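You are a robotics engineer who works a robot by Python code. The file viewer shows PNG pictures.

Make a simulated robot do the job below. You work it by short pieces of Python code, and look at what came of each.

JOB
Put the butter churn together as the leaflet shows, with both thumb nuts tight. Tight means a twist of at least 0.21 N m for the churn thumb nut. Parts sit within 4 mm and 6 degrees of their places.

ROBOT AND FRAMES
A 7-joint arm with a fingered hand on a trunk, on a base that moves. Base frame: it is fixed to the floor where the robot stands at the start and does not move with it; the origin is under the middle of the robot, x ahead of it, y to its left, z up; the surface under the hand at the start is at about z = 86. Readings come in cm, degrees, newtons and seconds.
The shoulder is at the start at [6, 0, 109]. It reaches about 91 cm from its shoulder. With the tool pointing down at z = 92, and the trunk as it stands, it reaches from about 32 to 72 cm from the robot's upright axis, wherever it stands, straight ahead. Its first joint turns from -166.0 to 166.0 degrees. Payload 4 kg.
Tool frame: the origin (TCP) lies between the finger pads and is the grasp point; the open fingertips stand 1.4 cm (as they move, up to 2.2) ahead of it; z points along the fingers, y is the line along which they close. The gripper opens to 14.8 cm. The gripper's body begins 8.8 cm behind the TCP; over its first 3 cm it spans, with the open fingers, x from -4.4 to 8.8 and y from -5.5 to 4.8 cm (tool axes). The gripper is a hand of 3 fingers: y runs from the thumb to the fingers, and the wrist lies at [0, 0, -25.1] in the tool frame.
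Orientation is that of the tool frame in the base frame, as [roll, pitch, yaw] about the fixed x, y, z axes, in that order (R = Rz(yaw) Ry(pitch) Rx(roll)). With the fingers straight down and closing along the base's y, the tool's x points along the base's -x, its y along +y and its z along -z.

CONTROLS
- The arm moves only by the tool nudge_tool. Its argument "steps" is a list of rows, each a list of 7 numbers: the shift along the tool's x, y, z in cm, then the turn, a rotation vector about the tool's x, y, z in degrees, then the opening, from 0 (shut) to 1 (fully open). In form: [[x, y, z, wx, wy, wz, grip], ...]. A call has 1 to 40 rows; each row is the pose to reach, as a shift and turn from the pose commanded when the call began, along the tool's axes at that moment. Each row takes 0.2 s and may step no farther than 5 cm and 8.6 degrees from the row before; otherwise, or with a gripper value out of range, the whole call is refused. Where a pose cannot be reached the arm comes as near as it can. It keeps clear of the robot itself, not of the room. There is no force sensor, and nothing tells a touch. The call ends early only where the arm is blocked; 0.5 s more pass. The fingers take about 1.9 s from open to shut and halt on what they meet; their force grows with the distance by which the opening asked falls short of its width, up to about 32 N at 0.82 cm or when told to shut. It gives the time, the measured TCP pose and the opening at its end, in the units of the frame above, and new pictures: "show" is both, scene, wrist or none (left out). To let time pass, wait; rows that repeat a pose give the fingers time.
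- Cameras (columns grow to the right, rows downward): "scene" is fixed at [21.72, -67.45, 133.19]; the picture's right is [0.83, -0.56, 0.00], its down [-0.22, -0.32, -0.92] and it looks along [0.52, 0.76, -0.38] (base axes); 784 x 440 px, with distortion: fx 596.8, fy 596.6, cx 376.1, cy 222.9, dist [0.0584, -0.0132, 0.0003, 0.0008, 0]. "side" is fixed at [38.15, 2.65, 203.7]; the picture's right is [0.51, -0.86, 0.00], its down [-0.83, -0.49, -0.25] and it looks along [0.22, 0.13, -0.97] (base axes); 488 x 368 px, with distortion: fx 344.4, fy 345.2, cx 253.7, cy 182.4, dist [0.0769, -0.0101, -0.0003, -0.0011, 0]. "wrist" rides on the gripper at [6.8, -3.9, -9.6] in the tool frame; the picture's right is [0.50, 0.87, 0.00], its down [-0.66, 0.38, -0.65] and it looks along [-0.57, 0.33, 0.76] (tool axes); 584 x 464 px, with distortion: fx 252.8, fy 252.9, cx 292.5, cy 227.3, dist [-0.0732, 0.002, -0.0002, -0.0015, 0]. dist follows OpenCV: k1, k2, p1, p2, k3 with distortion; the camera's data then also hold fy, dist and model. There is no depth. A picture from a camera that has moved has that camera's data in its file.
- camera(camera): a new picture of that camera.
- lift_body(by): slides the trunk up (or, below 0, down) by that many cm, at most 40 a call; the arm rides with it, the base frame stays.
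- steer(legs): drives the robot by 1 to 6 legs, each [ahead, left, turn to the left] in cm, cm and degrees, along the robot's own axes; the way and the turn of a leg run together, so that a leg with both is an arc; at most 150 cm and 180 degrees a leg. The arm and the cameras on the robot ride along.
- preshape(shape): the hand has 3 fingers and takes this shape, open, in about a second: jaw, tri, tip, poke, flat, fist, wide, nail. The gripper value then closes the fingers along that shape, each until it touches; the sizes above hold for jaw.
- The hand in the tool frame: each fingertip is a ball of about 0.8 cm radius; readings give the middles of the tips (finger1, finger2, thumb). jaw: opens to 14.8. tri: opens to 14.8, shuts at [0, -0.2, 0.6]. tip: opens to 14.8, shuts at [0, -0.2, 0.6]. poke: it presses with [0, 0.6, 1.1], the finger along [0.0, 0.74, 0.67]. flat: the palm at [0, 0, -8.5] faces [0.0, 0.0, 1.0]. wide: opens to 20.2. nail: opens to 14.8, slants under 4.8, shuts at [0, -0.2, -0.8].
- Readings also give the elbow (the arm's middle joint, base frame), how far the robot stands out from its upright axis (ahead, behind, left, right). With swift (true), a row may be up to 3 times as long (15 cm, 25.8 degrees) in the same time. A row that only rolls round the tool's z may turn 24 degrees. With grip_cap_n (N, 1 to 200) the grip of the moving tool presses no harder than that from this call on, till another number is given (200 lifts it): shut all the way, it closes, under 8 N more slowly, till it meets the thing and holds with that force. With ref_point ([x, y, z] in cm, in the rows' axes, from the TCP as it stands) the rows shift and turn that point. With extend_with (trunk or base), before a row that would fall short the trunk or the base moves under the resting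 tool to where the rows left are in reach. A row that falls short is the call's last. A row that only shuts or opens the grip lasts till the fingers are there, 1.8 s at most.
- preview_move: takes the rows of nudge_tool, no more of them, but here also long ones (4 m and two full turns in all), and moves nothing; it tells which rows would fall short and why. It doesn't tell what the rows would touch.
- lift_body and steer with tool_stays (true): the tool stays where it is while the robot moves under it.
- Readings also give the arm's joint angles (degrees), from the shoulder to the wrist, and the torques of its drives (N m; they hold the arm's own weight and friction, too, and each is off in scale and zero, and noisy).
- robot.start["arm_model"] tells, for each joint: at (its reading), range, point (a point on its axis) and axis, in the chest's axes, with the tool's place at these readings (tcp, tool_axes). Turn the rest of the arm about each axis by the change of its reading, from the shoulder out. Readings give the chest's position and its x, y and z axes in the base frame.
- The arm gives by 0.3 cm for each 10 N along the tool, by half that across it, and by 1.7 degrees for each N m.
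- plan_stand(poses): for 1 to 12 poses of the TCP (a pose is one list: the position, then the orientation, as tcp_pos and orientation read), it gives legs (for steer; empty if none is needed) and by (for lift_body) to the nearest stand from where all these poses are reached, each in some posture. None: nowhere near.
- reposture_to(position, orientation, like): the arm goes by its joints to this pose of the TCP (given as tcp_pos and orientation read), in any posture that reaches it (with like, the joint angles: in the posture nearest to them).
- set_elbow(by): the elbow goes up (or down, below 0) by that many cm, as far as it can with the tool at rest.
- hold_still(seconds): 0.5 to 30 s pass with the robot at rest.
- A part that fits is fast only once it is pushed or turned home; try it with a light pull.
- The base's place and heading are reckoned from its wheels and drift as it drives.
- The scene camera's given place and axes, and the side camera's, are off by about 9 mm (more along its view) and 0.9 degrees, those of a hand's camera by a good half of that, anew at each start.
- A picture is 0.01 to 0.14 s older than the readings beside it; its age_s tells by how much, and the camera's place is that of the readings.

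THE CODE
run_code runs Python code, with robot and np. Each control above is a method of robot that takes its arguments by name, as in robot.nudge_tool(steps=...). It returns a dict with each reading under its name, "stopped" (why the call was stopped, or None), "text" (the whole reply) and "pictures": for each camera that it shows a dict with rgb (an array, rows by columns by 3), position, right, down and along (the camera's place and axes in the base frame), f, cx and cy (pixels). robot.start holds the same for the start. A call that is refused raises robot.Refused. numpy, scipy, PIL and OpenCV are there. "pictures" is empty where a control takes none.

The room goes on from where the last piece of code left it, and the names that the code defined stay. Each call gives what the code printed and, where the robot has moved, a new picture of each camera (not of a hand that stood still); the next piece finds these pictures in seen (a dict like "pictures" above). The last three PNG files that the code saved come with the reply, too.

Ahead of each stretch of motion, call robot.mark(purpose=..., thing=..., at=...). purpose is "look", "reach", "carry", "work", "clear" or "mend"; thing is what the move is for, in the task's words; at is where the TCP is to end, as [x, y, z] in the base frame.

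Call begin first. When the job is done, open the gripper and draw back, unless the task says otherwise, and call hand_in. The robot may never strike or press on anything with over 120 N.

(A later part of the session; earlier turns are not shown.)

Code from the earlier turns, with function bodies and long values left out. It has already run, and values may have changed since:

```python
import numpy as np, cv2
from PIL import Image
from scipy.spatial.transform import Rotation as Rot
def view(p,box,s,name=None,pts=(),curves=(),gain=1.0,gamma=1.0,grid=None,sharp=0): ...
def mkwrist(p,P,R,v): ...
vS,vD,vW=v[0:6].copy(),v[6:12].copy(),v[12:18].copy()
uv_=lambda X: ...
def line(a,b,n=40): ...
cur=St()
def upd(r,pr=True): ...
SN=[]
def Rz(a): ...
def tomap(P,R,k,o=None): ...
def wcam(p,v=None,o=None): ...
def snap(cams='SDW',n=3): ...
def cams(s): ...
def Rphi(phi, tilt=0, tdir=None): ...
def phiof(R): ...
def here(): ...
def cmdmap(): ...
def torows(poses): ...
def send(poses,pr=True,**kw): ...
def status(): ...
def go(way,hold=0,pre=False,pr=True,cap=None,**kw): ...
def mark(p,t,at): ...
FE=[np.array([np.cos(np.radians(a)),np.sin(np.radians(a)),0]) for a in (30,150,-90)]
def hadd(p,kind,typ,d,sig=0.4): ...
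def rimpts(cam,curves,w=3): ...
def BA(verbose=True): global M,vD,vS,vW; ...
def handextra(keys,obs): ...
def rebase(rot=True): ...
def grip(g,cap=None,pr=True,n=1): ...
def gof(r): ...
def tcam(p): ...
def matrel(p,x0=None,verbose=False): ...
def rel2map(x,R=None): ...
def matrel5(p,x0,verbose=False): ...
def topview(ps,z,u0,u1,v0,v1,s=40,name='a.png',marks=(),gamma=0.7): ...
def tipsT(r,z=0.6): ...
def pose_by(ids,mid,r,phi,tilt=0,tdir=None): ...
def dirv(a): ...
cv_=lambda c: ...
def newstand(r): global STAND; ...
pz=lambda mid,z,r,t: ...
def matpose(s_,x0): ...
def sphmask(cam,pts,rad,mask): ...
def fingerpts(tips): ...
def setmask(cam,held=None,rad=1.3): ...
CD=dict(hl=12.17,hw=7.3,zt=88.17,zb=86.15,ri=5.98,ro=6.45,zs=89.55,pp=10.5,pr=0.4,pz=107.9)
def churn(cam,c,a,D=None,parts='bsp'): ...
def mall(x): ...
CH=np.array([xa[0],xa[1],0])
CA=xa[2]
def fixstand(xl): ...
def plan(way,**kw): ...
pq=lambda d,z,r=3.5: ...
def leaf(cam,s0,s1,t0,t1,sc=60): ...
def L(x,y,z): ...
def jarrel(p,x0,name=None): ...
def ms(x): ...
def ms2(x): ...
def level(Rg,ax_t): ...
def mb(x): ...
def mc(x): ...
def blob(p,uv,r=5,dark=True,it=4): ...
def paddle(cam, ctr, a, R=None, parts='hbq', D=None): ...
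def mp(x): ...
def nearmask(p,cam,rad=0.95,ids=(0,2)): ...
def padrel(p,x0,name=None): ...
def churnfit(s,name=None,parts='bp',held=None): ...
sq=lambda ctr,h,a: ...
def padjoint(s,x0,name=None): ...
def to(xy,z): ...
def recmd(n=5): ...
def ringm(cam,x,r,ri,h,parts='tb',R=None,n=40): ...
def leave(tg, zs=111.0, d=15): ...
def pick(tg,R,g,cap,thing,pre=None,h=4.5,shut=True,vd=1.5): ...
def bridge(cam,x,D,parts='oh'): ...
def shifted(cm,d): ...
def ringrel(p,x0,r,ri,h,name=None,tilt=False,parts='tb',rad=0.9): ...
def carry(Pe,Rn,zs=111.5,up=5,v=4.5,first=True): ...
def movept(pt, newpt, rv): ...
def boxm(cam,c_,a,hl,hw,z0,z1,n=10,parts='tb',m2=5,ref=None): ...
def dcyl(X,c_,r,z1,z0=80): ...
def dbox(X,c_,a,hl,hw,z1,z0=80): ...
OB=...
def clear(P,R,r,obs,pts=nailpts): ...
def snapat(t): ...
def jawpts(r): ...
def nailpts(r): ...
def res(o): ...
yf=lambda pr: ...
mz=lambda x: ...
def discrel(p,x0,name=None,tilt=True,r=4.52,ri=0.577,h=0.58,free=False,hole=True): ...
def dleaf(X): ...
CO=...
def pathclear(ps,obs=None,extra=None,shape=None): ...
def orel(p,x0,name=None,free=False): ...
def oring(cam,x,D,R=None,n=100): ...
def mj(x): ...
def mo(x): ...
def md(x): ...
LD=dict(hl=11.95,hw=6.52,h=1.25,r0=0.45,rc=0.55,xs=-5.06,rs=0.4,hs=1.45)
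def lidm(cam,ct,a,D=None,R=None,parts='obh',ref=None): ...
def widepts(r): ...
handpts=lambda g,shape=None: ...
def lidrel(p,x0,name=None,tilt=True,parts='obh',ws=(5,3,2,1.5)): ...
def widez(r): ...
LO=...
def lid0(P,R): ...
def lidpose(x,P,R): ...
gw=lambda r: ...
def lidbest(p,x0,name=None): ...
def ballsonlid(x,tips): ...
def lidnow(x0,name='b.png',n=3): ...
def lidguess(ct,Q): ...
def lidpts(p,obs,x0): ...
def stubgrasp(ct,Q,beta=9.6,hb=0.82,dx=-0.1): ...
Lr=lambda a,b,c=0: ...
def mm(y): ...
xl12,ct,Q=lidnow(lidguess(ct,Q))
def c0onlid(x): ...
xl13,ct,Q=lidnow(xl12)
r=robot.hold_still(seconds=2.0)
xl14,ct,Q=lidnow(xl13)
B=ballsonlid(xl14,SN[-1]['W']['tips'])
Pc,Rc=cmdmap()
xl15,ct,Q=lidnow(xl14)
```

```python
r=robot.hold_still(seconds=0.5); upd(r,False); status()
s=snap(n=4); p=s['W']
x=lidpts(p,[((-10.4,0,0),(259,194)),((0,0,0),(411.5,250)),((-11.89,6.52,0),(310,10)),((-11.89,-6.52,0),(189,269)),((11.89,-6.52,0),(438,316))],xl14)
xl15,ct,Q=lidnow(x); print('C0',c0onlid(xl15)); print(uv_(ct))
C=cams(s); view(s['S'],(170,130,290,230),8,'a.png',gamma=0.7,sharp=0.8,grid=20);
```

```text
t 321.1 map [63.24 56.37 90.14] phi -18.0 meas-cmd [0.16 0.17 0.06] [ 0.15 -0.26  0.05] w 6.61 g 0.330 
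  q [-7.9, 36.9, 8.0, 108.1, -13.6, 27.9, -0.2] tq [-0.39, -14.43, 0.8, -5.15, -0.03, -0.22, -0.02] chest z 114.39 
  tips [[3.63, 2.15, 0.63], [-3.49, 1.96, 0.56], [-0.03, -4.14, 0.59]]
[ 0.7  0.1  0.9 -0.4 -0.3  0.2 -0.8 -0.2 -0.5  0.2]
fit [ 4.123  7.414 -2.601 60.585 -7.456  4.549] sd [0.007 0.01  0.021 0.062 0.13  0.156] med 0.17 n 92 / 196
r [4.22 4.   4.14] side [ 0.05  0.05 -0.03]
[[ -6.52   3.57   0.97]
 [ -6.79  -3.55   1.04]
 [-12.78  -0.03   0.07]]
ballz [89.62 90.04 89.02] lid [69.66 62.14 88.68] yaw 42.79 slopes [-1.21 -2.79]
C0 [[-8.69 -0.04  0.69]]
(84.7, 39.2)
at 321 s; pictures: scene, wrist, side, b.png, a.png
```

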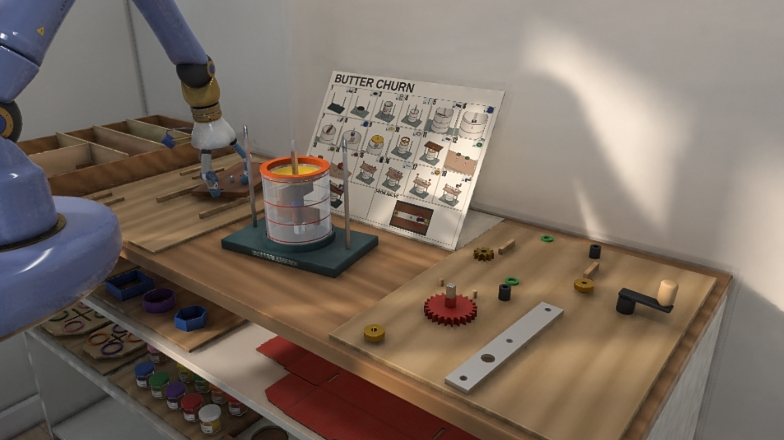

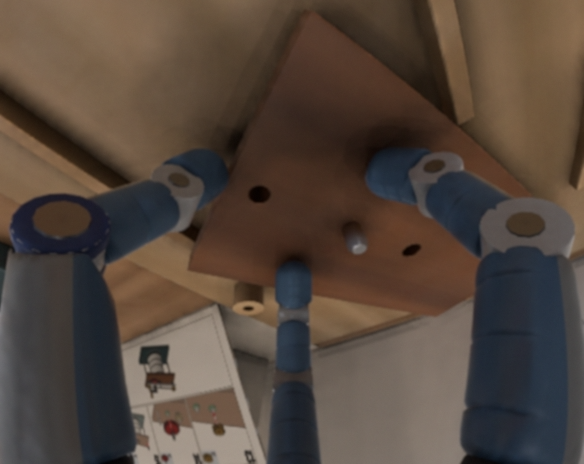

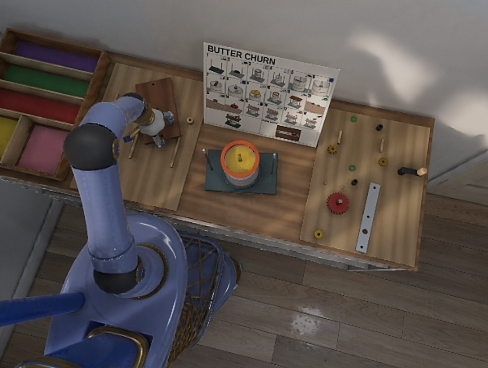

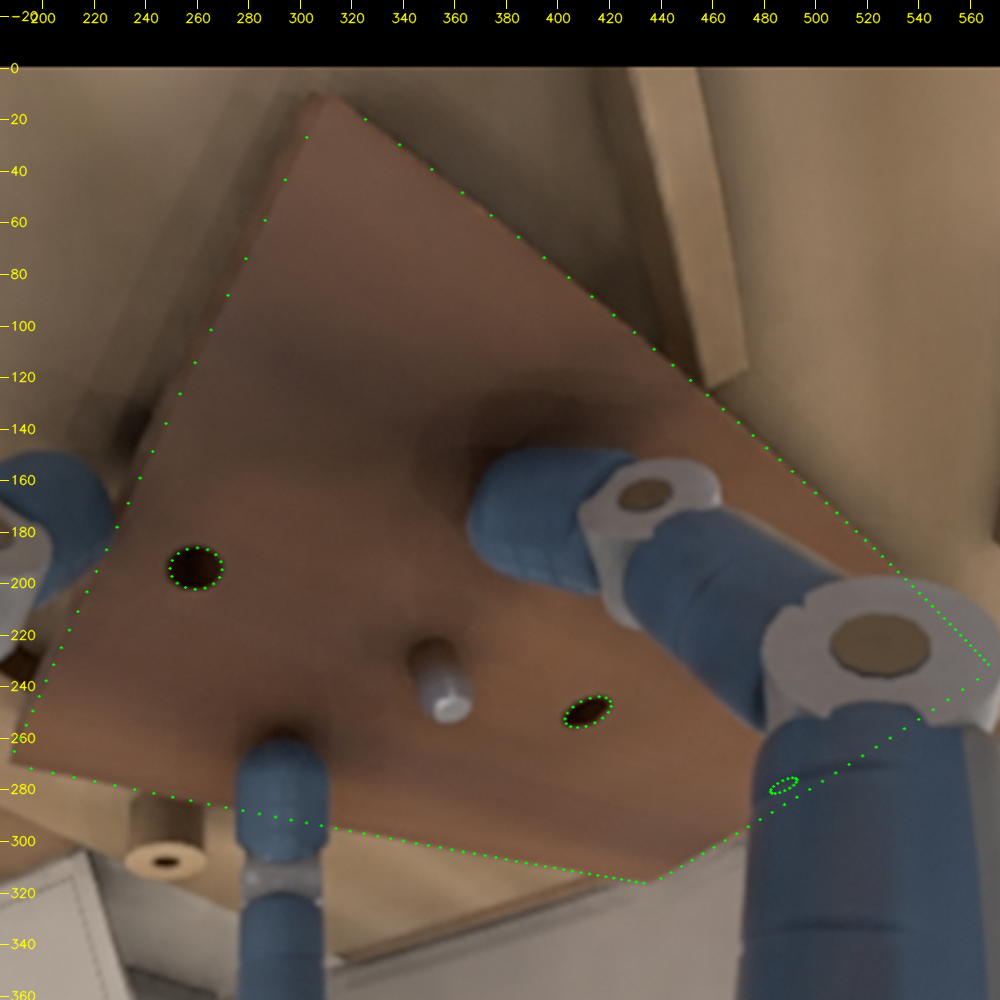

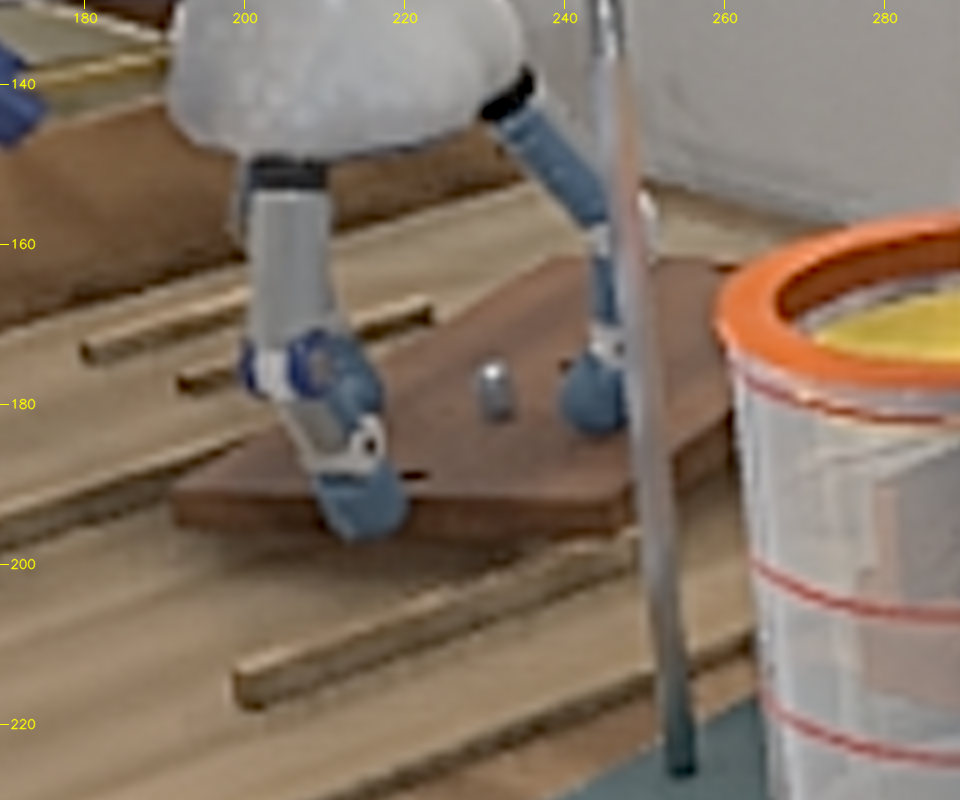

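```python
for s_ in SN[-6:]:
    print(s_['W']['clock'],[k for k in s_['W'] if k not in('rgb','f32')], s_['W'].get('age_s'))
q=[s_['W'] for s_ in SN if 'W' in s_ and s_['W']['clock']==320.0][0]
a=view(q,(0,0,584,400),1.6,gamma=0.7); q2=dict(q); q2.pop('f32'); b=view(q2,(0,0,584,400),1.6,gamma=0.7)
Image.fromarray(np.hstack([a,b])).save('a.png')
```

```text
310.5 ['position', 'right', 'down', 'along', 'f', 'cx', 'cy', 'fy', 'dist', 'model', 'age_s', 'P', 'R', 'stand', 'tips', 'clock', 'shape', 'P2', 'R2', 'mask', 'g'] 0.025
314.3 ['position', 'right', 'down', 'along', 'f', 'cx', 'cy', 'fy', 'dist', 'model', 'age_s', 'P', 'R', 'stand', 'tips', 'clock', 'shape', 'P2', 'R2', 'mask', 'g'] 0.029
318.5 ['position', 'right', 'down', 'along', 'f', 'cx', 'cy', 'fy', 'dist', 'model', 'age_s', 'P', 'R', 'stand', 'tips', 'clock', 'shape', 'P2', 'R2', 'mask', 'g'] 0.037
320.0 ['position', 'right', 'down', 'along', 'f', 'cx', 'cy', 'fy', 'dist', 'model', 'age_s', 'P', 'R', 'stand', 'tips', 'clock', 'shape', 'P2', 'R2', 'mask', 'g'] 0.032
321.1 ['position', 'right', 'down', 'along', 'f', 'cx', 'cy', 'fy', 'dist', 'model', 'age_s', 'P', 'R', 'stand', 'tips', 'clock', 'shape', 'P2', 'R2'] 0.042
321.1 ['position', 'right', 'down', 'along', 'f', 'cx', 'cy', 'fy', 'dist', 'model', 'age_s', 'P', 'R', 'stand', 'tips', 'clock', 'shape', 'P2', 'R2', 'mask', 'g'] 0.042
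at 321 s; pictures: a.png
```

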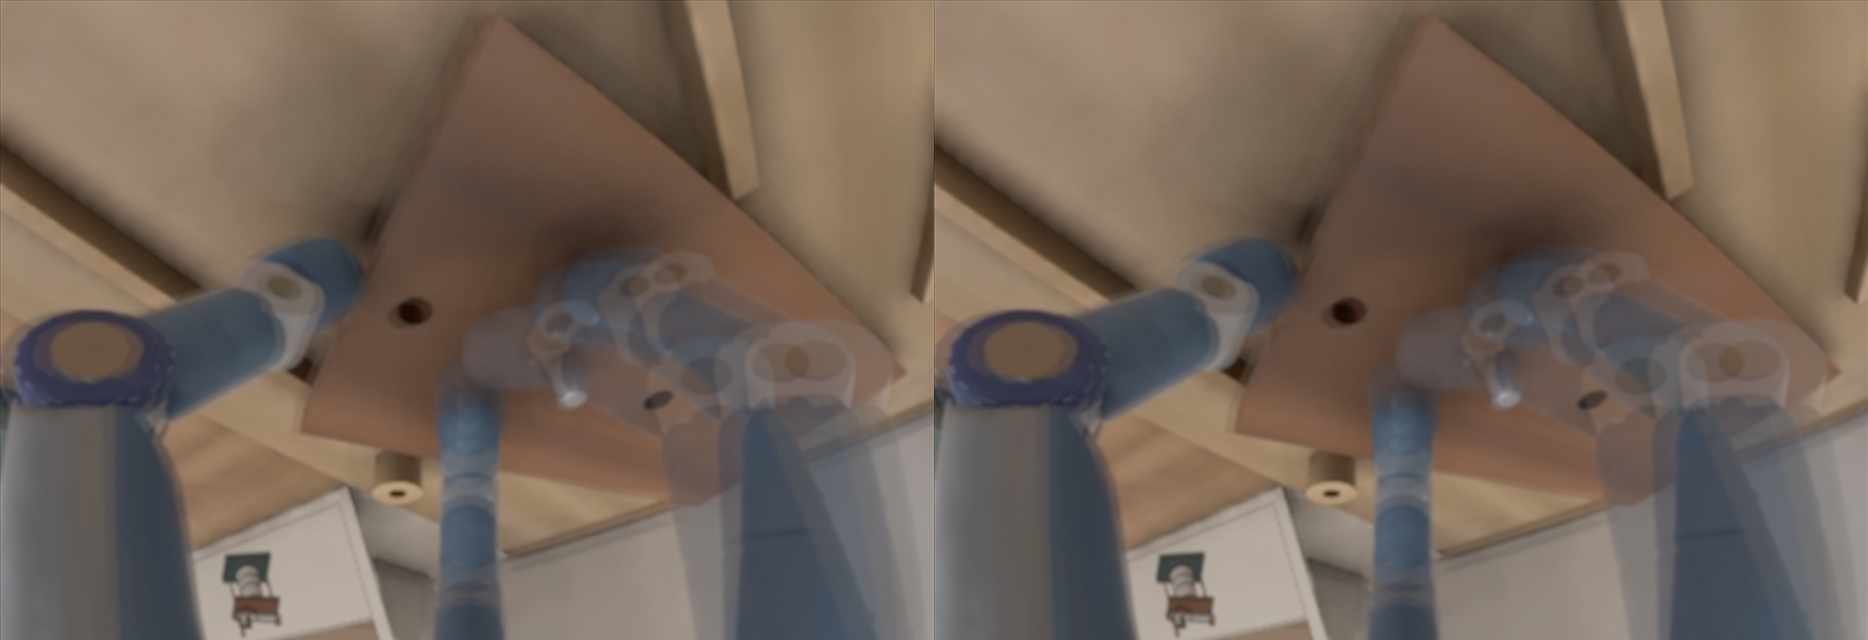

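```python
snap('W',1); P,R=here(); Pc,Rc=cmdmap(); ct,Q=lidpose(xl15,P,R)
Pg,Rg=stubgrasp(ct,Q,beta=11.0,hb=0.77,dx=0.15)
Rn=Rg@R.T@Rc; tg=Pg+(Pc-P); print(P,Pg,tg)
mark('reach','wooden lid',tg)
def ip(f): return Pc+(tg-Pc)*f,Rot.from_rotvec(f*Rot.from_matrix(Rn@Rc.T).as_rotvec()).as_matrix()@Rc
ps=[(*ip(f),g) for f,g in [(0.0,0.46),(0.04,0.58),(0.15,0.70),(0.35,0.755),(0.6,0.755),(0.82,0.755),(0.95,0.755),(1,0.755)]]
send(ps)
snap('W',1); xl16,ct,Q=lidnow(lidguess(ct,Q)); print('C0',c0onlid(xl16))
```

```text
[63.221 56.213 90.149] [65.888 58.742 90.145] [65.747 58.73  90.076]
t 323.4 map [65.96 58.8  90.1 ] phi -17.7 meas-cmd [0.21 0.07 0.02] [-0.1  -0.03 -0.17] w 15.0 g 0.755 
  q [-8.4, 40.4, 8.6, 101.3, -13.3, 29.2, -0.7] tq [-0.3, -15.42, 0.99, -5.07, 0.0, -0.28, -0.02] chest z 114.39 
  tips [[7.24, 4.17, 0.46], [-7.28, 4.21, 0.49], [-0.04, -8.38, 0.51]]
fit [ 2.268  4.098 -2.335 60.225 -9.512  5.442] sd [0.006 0.005 0.007 0.051 0.04  0.091] med 0.16 n 137 / 196
r [8.36 8.41 8.38] side [-0.01 -0.01 -0.04]
[[ -0.83   7.16   1.75]
 [ -0.84  -7.36   1.72]
 [-13.17  -0.07  -0.69]]
ballz [90.   90.71 88.22] lid [69.69 62.13 88.6 ] yaw 42.68 slopes [-1.36 -2.91]
C0 [[-4.93 -0.07  0.81]]
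at 323 s; pictures: scene, wrist, side, b.png
```

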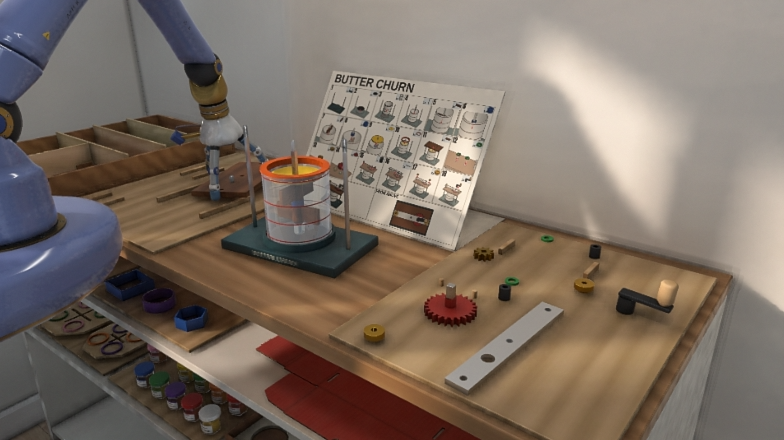

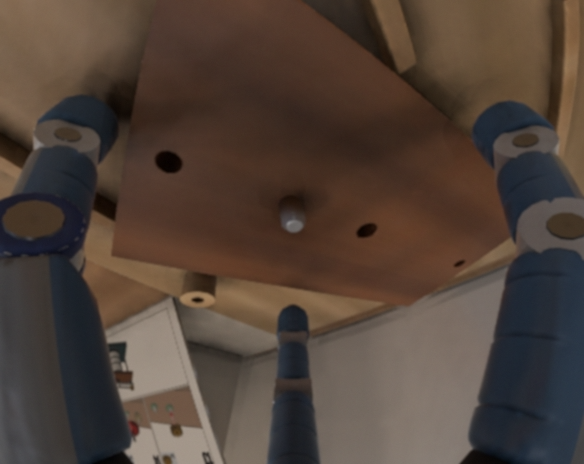

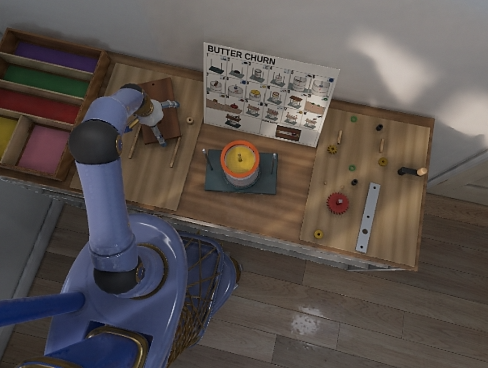

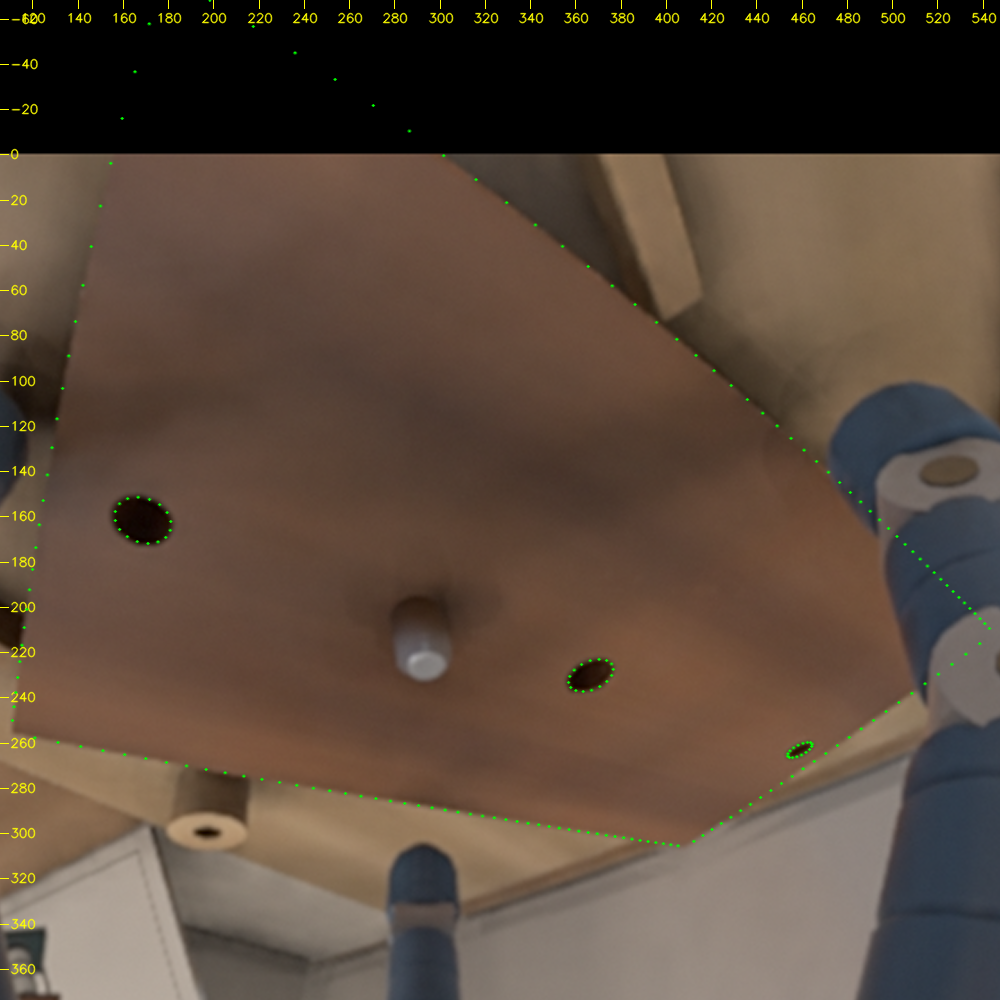

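```python
Pc,Rc=cmdmap(); d=Q@np.array([-0.04,0.06,-0.06])
send([(Pc+d,Rc,0.0)],pr=False,grip_cap_n=18)
s=snap('W',1); x=lidrel(s['W'],xl16,parts='oh',ws=(4,2.5,1.5)); c0=c0onlid(x)[0]; print('C0',c0)
dz=0.75-c0[2]
if abs(dz)>0.04:
    Pc,Rc=cmdmap(); send([(Pc+[0,0,dz],Rc,0.0)],pr=False,grip_cap_n=18)
for k in range(6):
    T=np.array(cur.r['fingertips']); rr=[t[:2]@e[:2] for t,e in zip(T,FE)]; print(cur.r['clock'],np.round(rr,2))
    if max(rr[:2])<1.5: break
    upd(robot.hold_still(seconds=max(0.5,round((max(rr[:2])-1.3)/1.45,1))),False)
upd(robot.hold_still(seconds=1.5),False); status()
xl17,ct,Q=lidnow(x); print('C0',c0onlid(xl17)); B=ballsonlid(xl17,SN[-1]['W']['tips']); print('to stub axis',np.hypot(B[:2,0]-LD['xs'],B[:2,1]))
```

```text
fit [ 2.372  4.13  -2.532 60.462 -9.721  3.913] sd [0.005 0.006 0.008 0.038 0.043 0.152] med 0.15 n 101 / 196
C0 [-5.03 -0.01  1.04]
329.6 [1.02 1.17 7.34]
t 331.1 map [65.84 58.63 90.12] phi -17.8 meas-cmd [ 0.16 -0.11  0.4 ] [ 0.03 -0.32 -0.25] w 5.59 g 0.000 
  q [-8.5, 40.2, 8.5, 102.0, -13.4, 28.5, -0.6] tq [-0.05, -11.63, 0.31, -4.32, -0.07, -0.53, -0.01] chest z 114.41 
  tips [[0.82, 0.61, 0.62], [-0.92, 0.75, 0.55], [-0.02, -7.34, 0.58]]
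fit [ 2.5    4.287 -2.378 60.447 -9.839  3.558] sd [0.006 0.007 0.008 0.04  0.039 0.168] med 0.14 n 99 / 196
r [1.02 1.17 7.34] side [ 0.12 -0.19 -0.02]
[[ -4.59   0.83   0.98]
 [ -4.48  -0.91   1.02]
 [-12.43   0.08  -0.43]]
ballz [89.62 89.8  88.34] lid [69.71 62.23 88.68] yaw 42.77 slopes [-0.45 -4.75]
C0 [[-5.2   0.02  0.86]]
to stub axis [0.996 1.124]
at 331 s; pictures: scene, wrist, side, b.png
```

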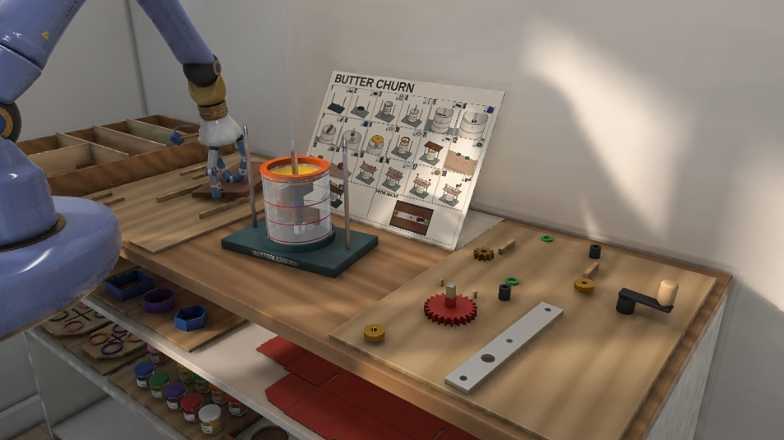

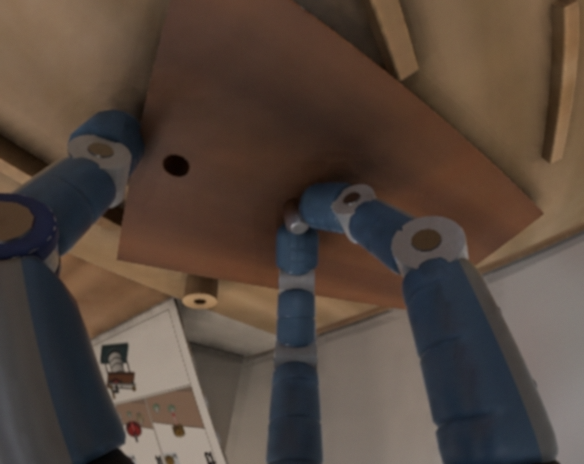

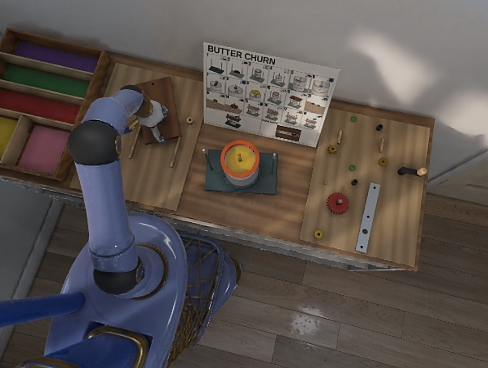

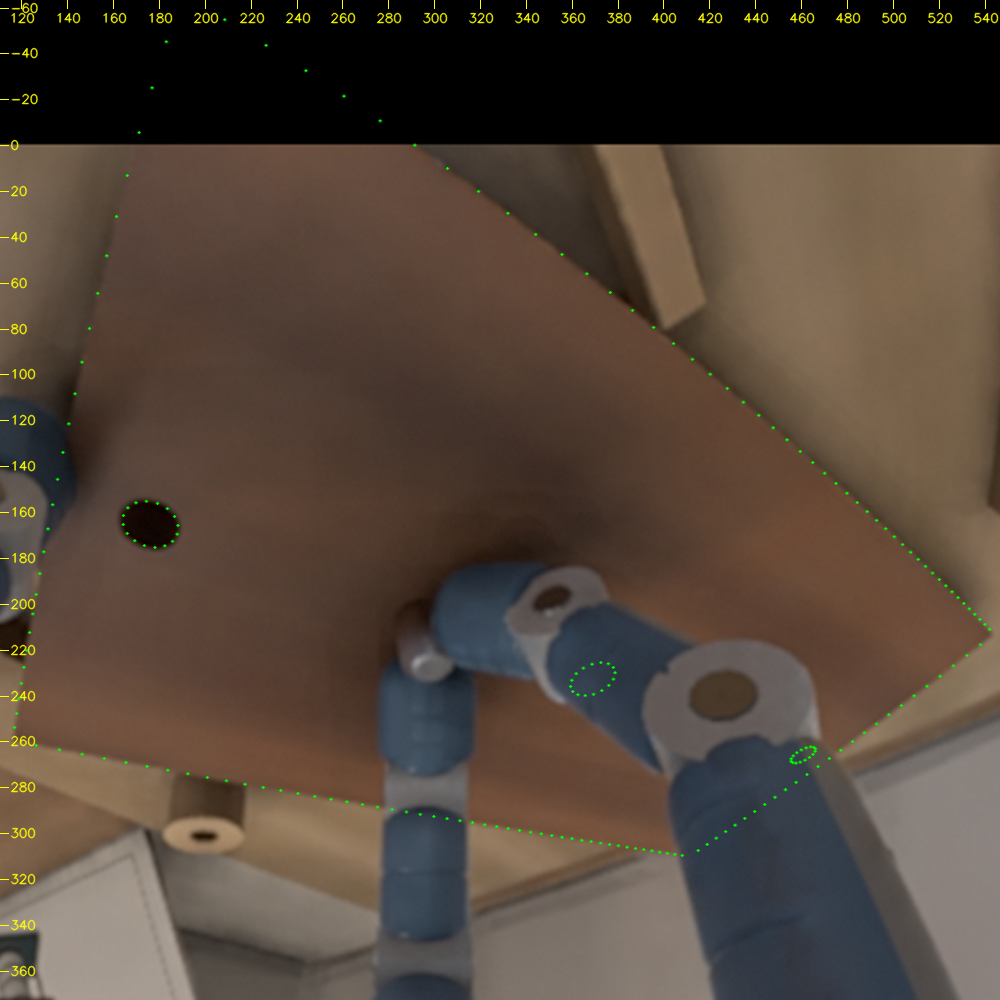

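```python
Pc,Rc=cmdmap(); ey=dirv(42.8+90)
mark('carry','wooden lid',Pc+[0,0,1.5]-0.25*ey)
send([(Pc+[0,0,z]-ey*y,Rc,0.0) for z,y in ((0.2,0),(0.45,0.05),(0.7,0.15),(1.0,0.22),(1.3,0.25),(1.5,0.25))],grip_cap_n=18)
xl18,ct,Q=lidnow(xl17); print('C0',c0onlid(xl18)); B=ballsonlid(xl18,SN[-1]['W']['tips']); print('to stub axis',np.hypot(B[:2,0]-LD['xs'],B[:2,1]))
```

```text
t 332.9 map [66.02 58.64 91.21] phi -17.7 meas-cmd [ 0.17  0.08 -0.01] [-0.16  0.19 -0.18] w 5.45 g 0.000 
  q [-7.9, 39.0, 9.0, 101.3, -12.9, 30.9, -1.3] tq [-0.24, -16.53, 1.06, -6.39, -0.02, -0.42, -0.02] chest z 114.43 
  tips [[0.82, 0.8, 0.65], [-0.9, 0.9, 0.71], [0.01, -7.11, 0.47]]
fit [  2.575   4.443  -2.551  60.375 -10.029   5.024] sd [0.006 0.006 0.008 0.043 0.041 0.18 ] med 0.14 n 95 / 196
r [1.11 1.23 7.11] side [ 0.28 -0.33  0.01]
[[ -4.62   0.84   1.03]
 [ -4.52  -0.88   0.97]
 [-12.42   0.09  -0.34]]
ballz [90.58 90.63 89.52] lid [70.07 62.3  89.45] yaw 42.72 slopes [-1.88 -3.53]
C0 [[-5.42  0.03  0.92]]
to stub axis [0.988 1.076]
at 333 s; pictures: scene, wrist, side, b.png
```

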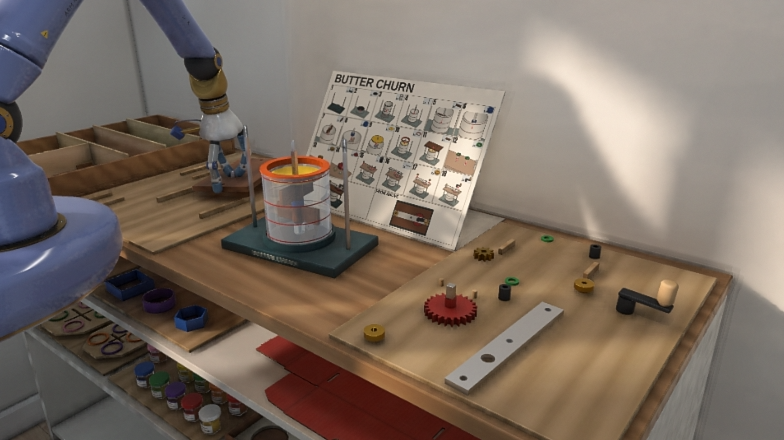

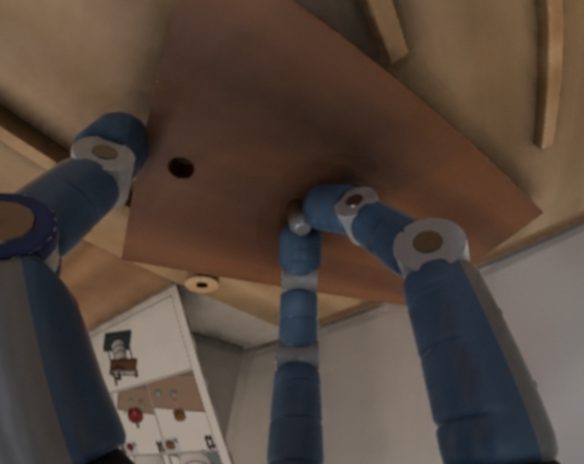

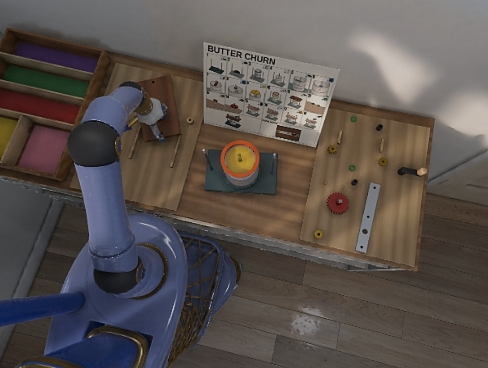

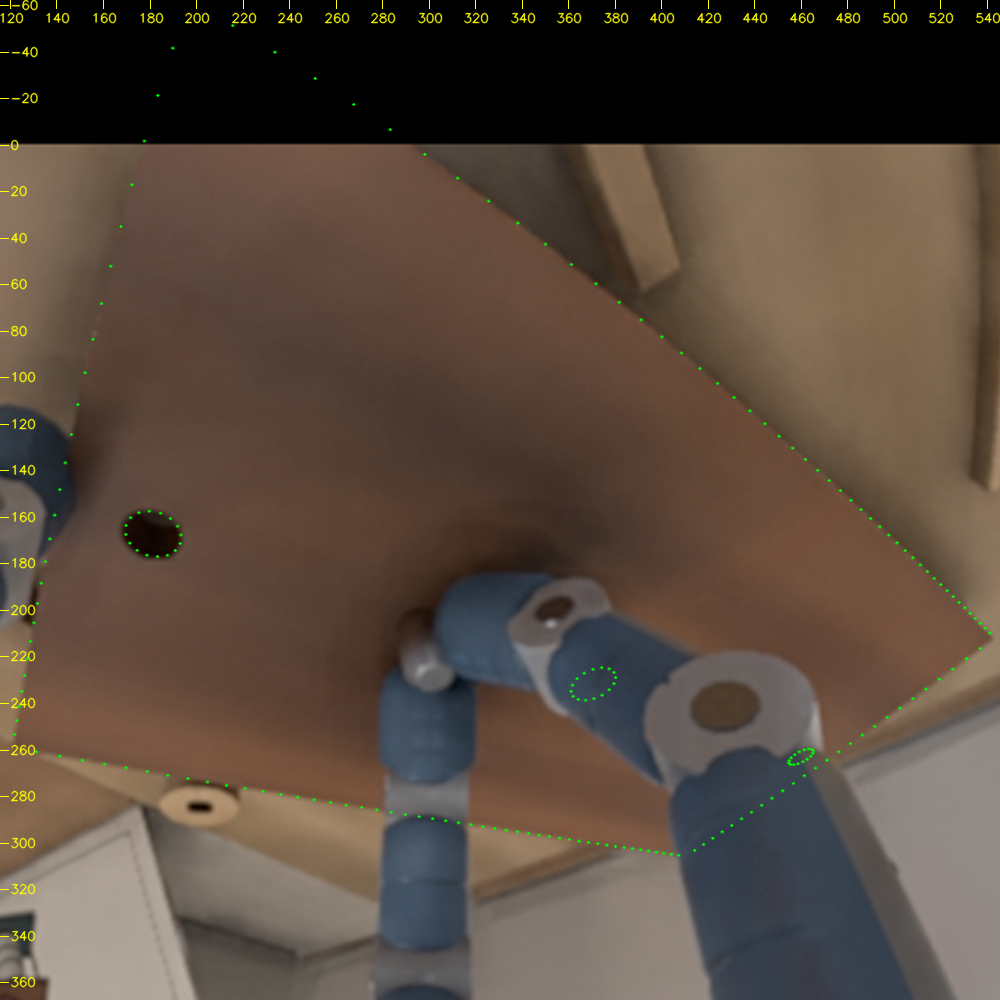

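```python
upd(robot.hold_still(seconds=2.0),False); status()
xl19,ct,Q=lidnow(xl18); print('C0',c0onlid(xl19)); print(np.round(xl19-xl18,3))
```

```text
t 334.9 map [66.04 58.67 91.19] phi -17.8 meas-cmd [ 0.19  0.11 -0.03] [ 0.05  0.11 -0.27] w 5.43 g 0.000 
  q [-7.7, 39.0, 9.1, 101.4, -12.9, 30.5, -1.4] tq [-0.27, -16.67, 1.03, -6.29, -0.01, -0.45, -0.03] chest z 114.43 
  tips [[0.87, 0.96, 0.57], [-0.94, 1.06, 0.6], [0.01, -7.11, 0.47]]
fit [  2.612   4.476  -2.562  60.322 -10.412   4.396] sd [0.005 0.006 0.008 0.042 0.042 0.171] med 0.15 n 95 / 196
r [1.23 1.34 7.11] side [ 0.4  -0.45  0.01]
[[ -4.53   0.88   1.15]
 [ -4.43  -0.93   1.1 ]
 [-12.46   0.08  -0.34]]
ballz [90.81 90.88 89.6 ] lid [70.27 62.33 89.59] yaw 42.47 slopes [-1.63 -4.19]
C0 [[-5.46  0.02  0.92]]
[ 0.037  0.033 -0.011 -0.053 -0.383 -0.628]
at 335 s; pictures: scene, wrist, side, b.png
```

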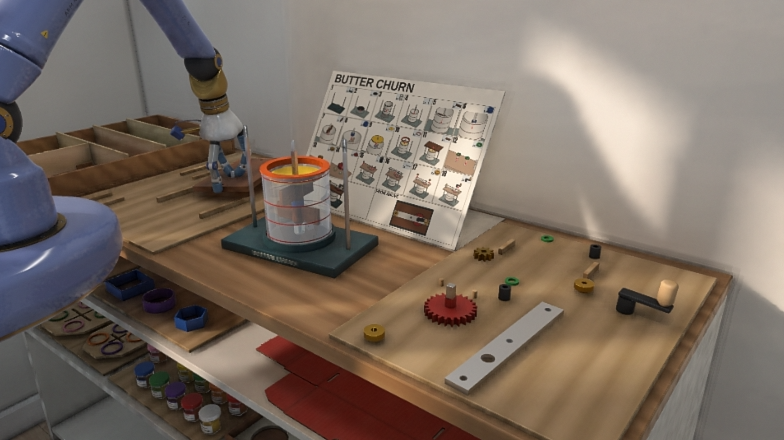

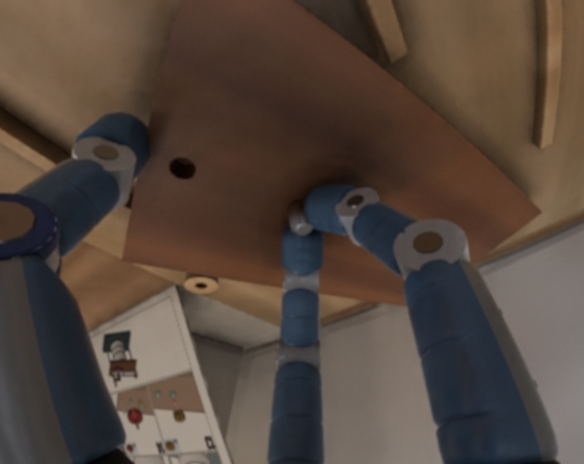

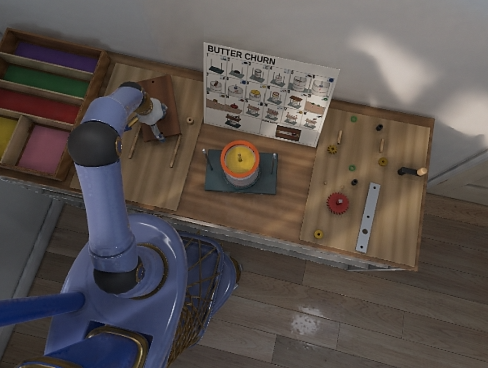

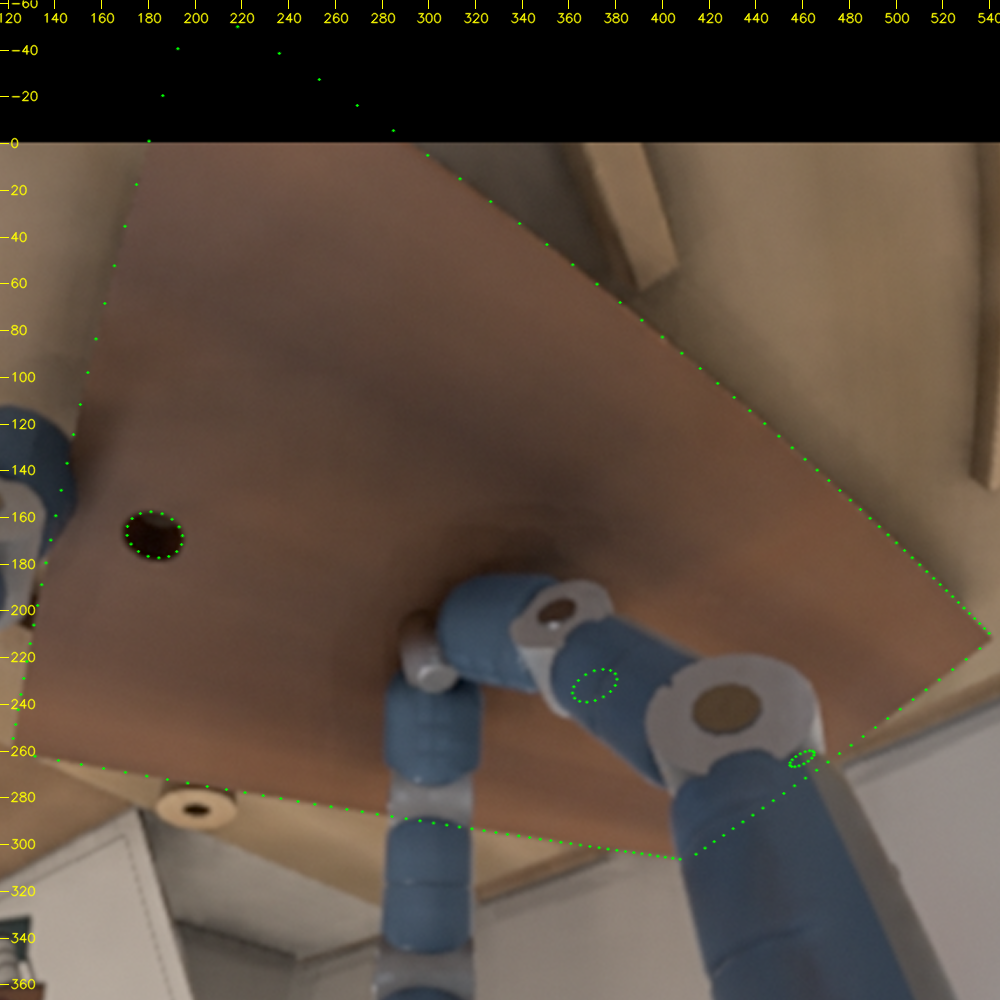

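```python
upd(robot.hold_still(seconds=2.0),False); status()
xl20,ct,Q=lidnow(xl19); print('C0',c0onlid(xl20)); print(np.round(xl20-xl19,3))
ps=[[s_['W'] for s_ in SN if 'W' in s_ and s_['W']['clock']==t][-1] for t in (331.1,332.9,334.9,cur.r['clock'])]
Image.fromarray(np.hstack([view(p,(270,175,350,265),5.5,gamma=0.6,sharp=0.6,grid=10) for p in ps])).save('a.png')
Image.fromarray(np.hstack([view(p,(90,100,200,190),4,gamma=0.6,sharp=0.6,grid=10) for p in ps])).save('c.png')
```

```text
t 336.9 map [66.04 58.67 91.18] phi -17.8 meas-cmd [ 0.19  0.11 -0.04] [ 0.05  0.11 -0.27] w 5.43 g 0.000 
  q [-7.7, 39.0, 9.1, 101.4, -12.9, 30.5, -1.4] tq [-0.31, -16.77, 1.02, -6.19, -0.02, -0.45, -0.03] chest z 114.43 
  tips [[0.87, 0.96, 0.57], [-0.94, 1.06, 0.6], [0.01, -7.11, 0.47]]
fit [  2.619   4.483  -2.565  60.323 -10.413   4.429] sd [0.006 0.005 0.007 0.041 0.041 0.153] med 0.14 n 94 / 196
r [1.23 1.34 7.11] side [ 0.4  -0.45  0.01]
[[ -4.54   0.88   1.15]
 [ -4.44  -0.93   1.1 ]
 [-12.47   0.09  -0.34]]
ballz [90.8  90.87 89.59] lid [70.27 62.34 89.58] yaw 42.47 slopes [-1.65 -4.16]
C0 [[-5.48  0.02  0.92]]
[ 0.007  0.008 -0.003  0.001 -0.001  0.034]
at 337 s; pictures: scene, wrist, side, b.png, a.png, c.png
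```

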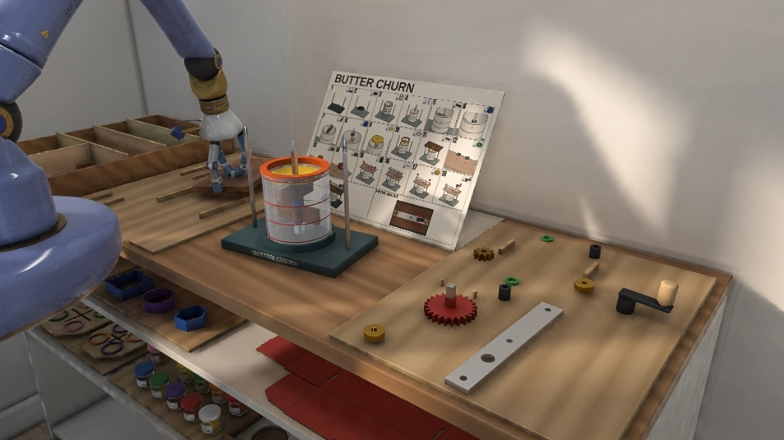

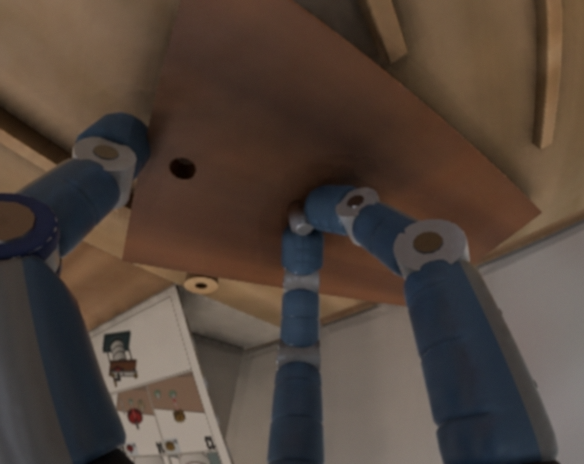

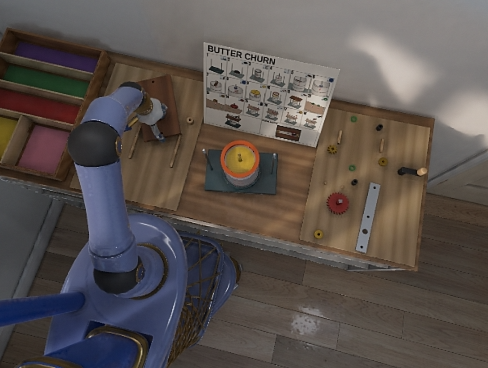

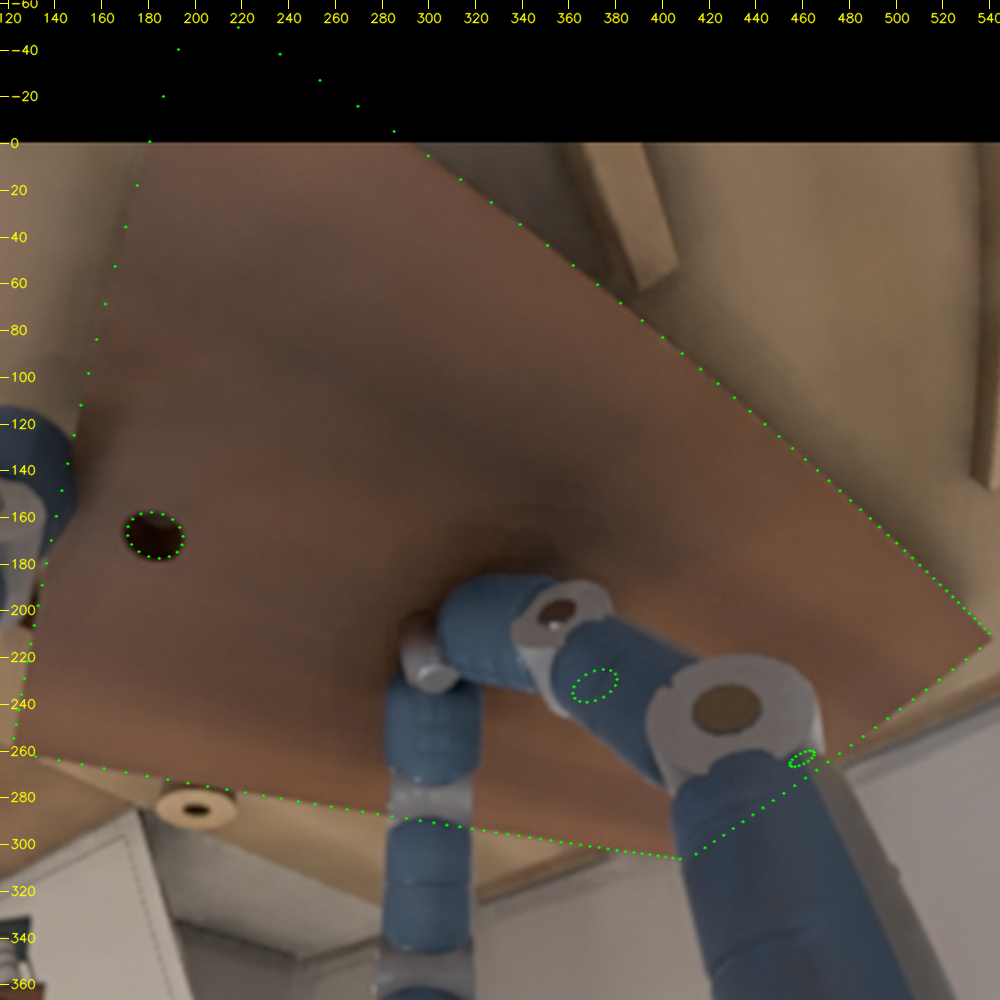

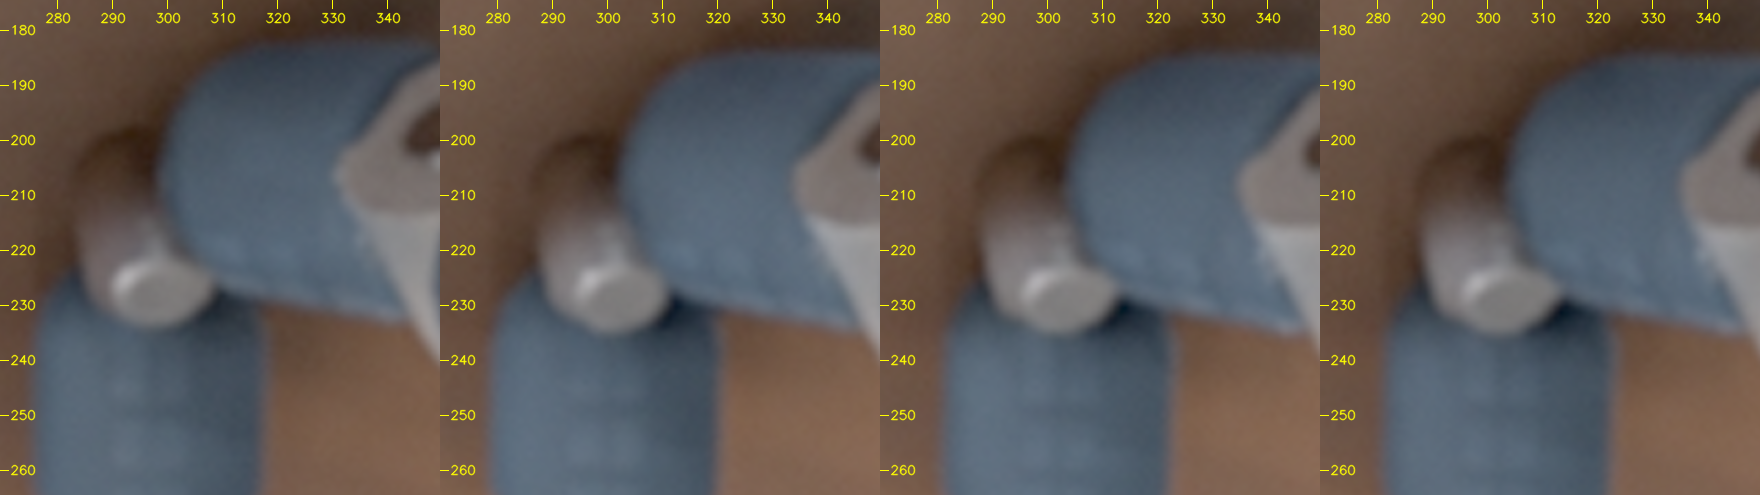

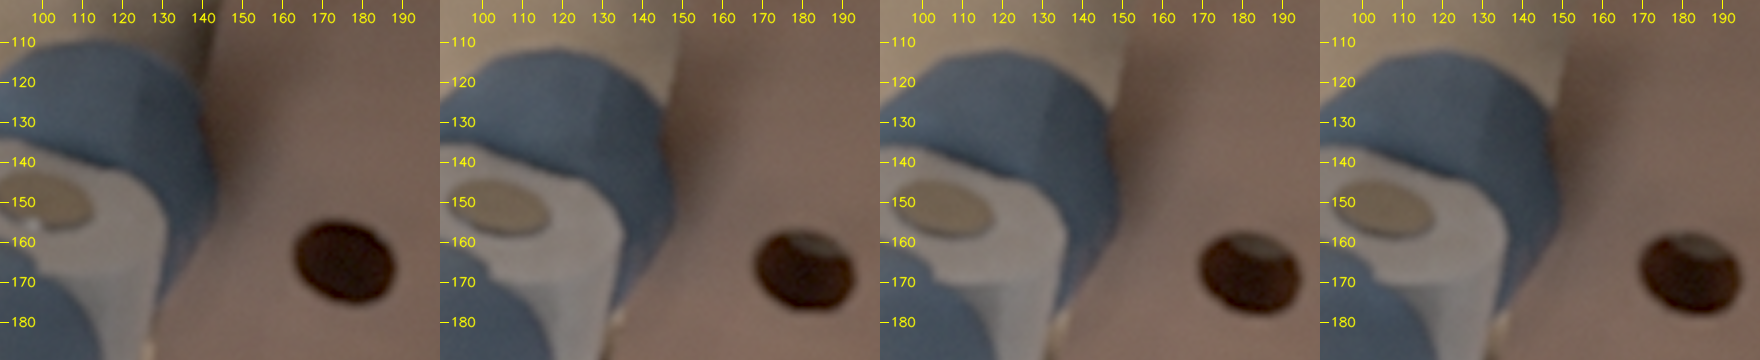

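```python
xL=xl20.copy()
def handfor(ctn,Qn,x=None):
    x=xL if x is None else x
    Qr=Rot.from_rotvec(np.radians([x[4],x[5],0])).as_matrix()@Rz(x[3]); T_=Qn@Qr.T
    return np.array(ctn,float)-T_@np.array(x[:3]),T_@Rphi(0)
Qf=Rz(CA+180); ctf=np.array([CH[0],CH[1],110.6])
p=SN[-1]['W']; tl=[]
for off in [(0,11,0),(3,12,0),(6,12,0),(14,0,0),(8,10,0),(24,0,0)]:
    Ph,Rh=handfor(ctf+Qf@np.array(off,float),Qf); cam=mkwrist(p,Ph,Rh,vW)
    cv=[cam.proj(line(L(x_,0,z0),L(x_,0,z1),20)) for x_,z0,z1 in ((10.4,89,107.9),(-10.4,89,107.9),(0,100.4,106.3))]
    t=view(p,(0,0,584,464),1.0,curves=cv); cv2.putText(t,str(off),(10,30),0,0.8,(255,255,0),2); tl.append(t)
Image.fromarray(np.vstack([np.hstack(tl[:3]),np.hstack(tl[3:])])).save('a.png')
# post tip in an earlier close picture
best=[]
for s_ in SN:
    q=s_.get('W')
    if q is None or 'P2' not in q: continue
    c=wcam(q)
    for x_ in (10.4,-10.4):
        X=L(x_,0,107.6); d=X-c.pos
        if d@c.R[2]>3:
            uv=c.proj(X)
            if 30<uv[0]<554 and 30<uv[1]<434: best.append((np.linalg.norm(d),q['clock'],x_,uv,q))
best.sort(key=lambda a:a[0]); tl=[]; ts=set()
for d,t,x_,uv,q in best:
    if t in ts: continue
    ts.add(t); im=view(q,(uv[0]-30,uv[1]-30,uv[0]+30,uv[1]+30),5,gamma=0.7,sharp=0.5); im=cv2.resize(im,(300,300)); cv2.putText(im,'%.1f d%.0f'%(t,d),(5,20),0,0.6,(255,255,0),1); tl.append(im)
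    if len(tl)==12: break
Image.fromarray(np.vstack([np.hstack(tl[:6]),np.hstack(tl[6:])])).save('c.png')
print(CD,list(OB),list(LO),list(CO))
```

```text
{'hl': np.float64(12.370498078688794), 'hw': np.float64(7.436277832235128), 'zt': np.float64(87.93428010921384), 'zb': np.float64(86.23924480443509), 'ri': np.float64(5.986743969223551), 'ro': np.float64(6.517624298590682), 'zs': np.float64(89.45544659520263), 'pp': np.float64(10.39997761575009), 'pr': np.float64(0.36429553701809037), 'pz': np.float64(107.90000000995194)} ['stick1', 'nutB', 'blkB'] ['holder', 'stL', 'stR', 'stY', 'leaf', 'board'] ['postL', 'postR', 'shaft', 'jar', 'leaf', 'wall']
at 337 s; pictures: a.png, c.png
```

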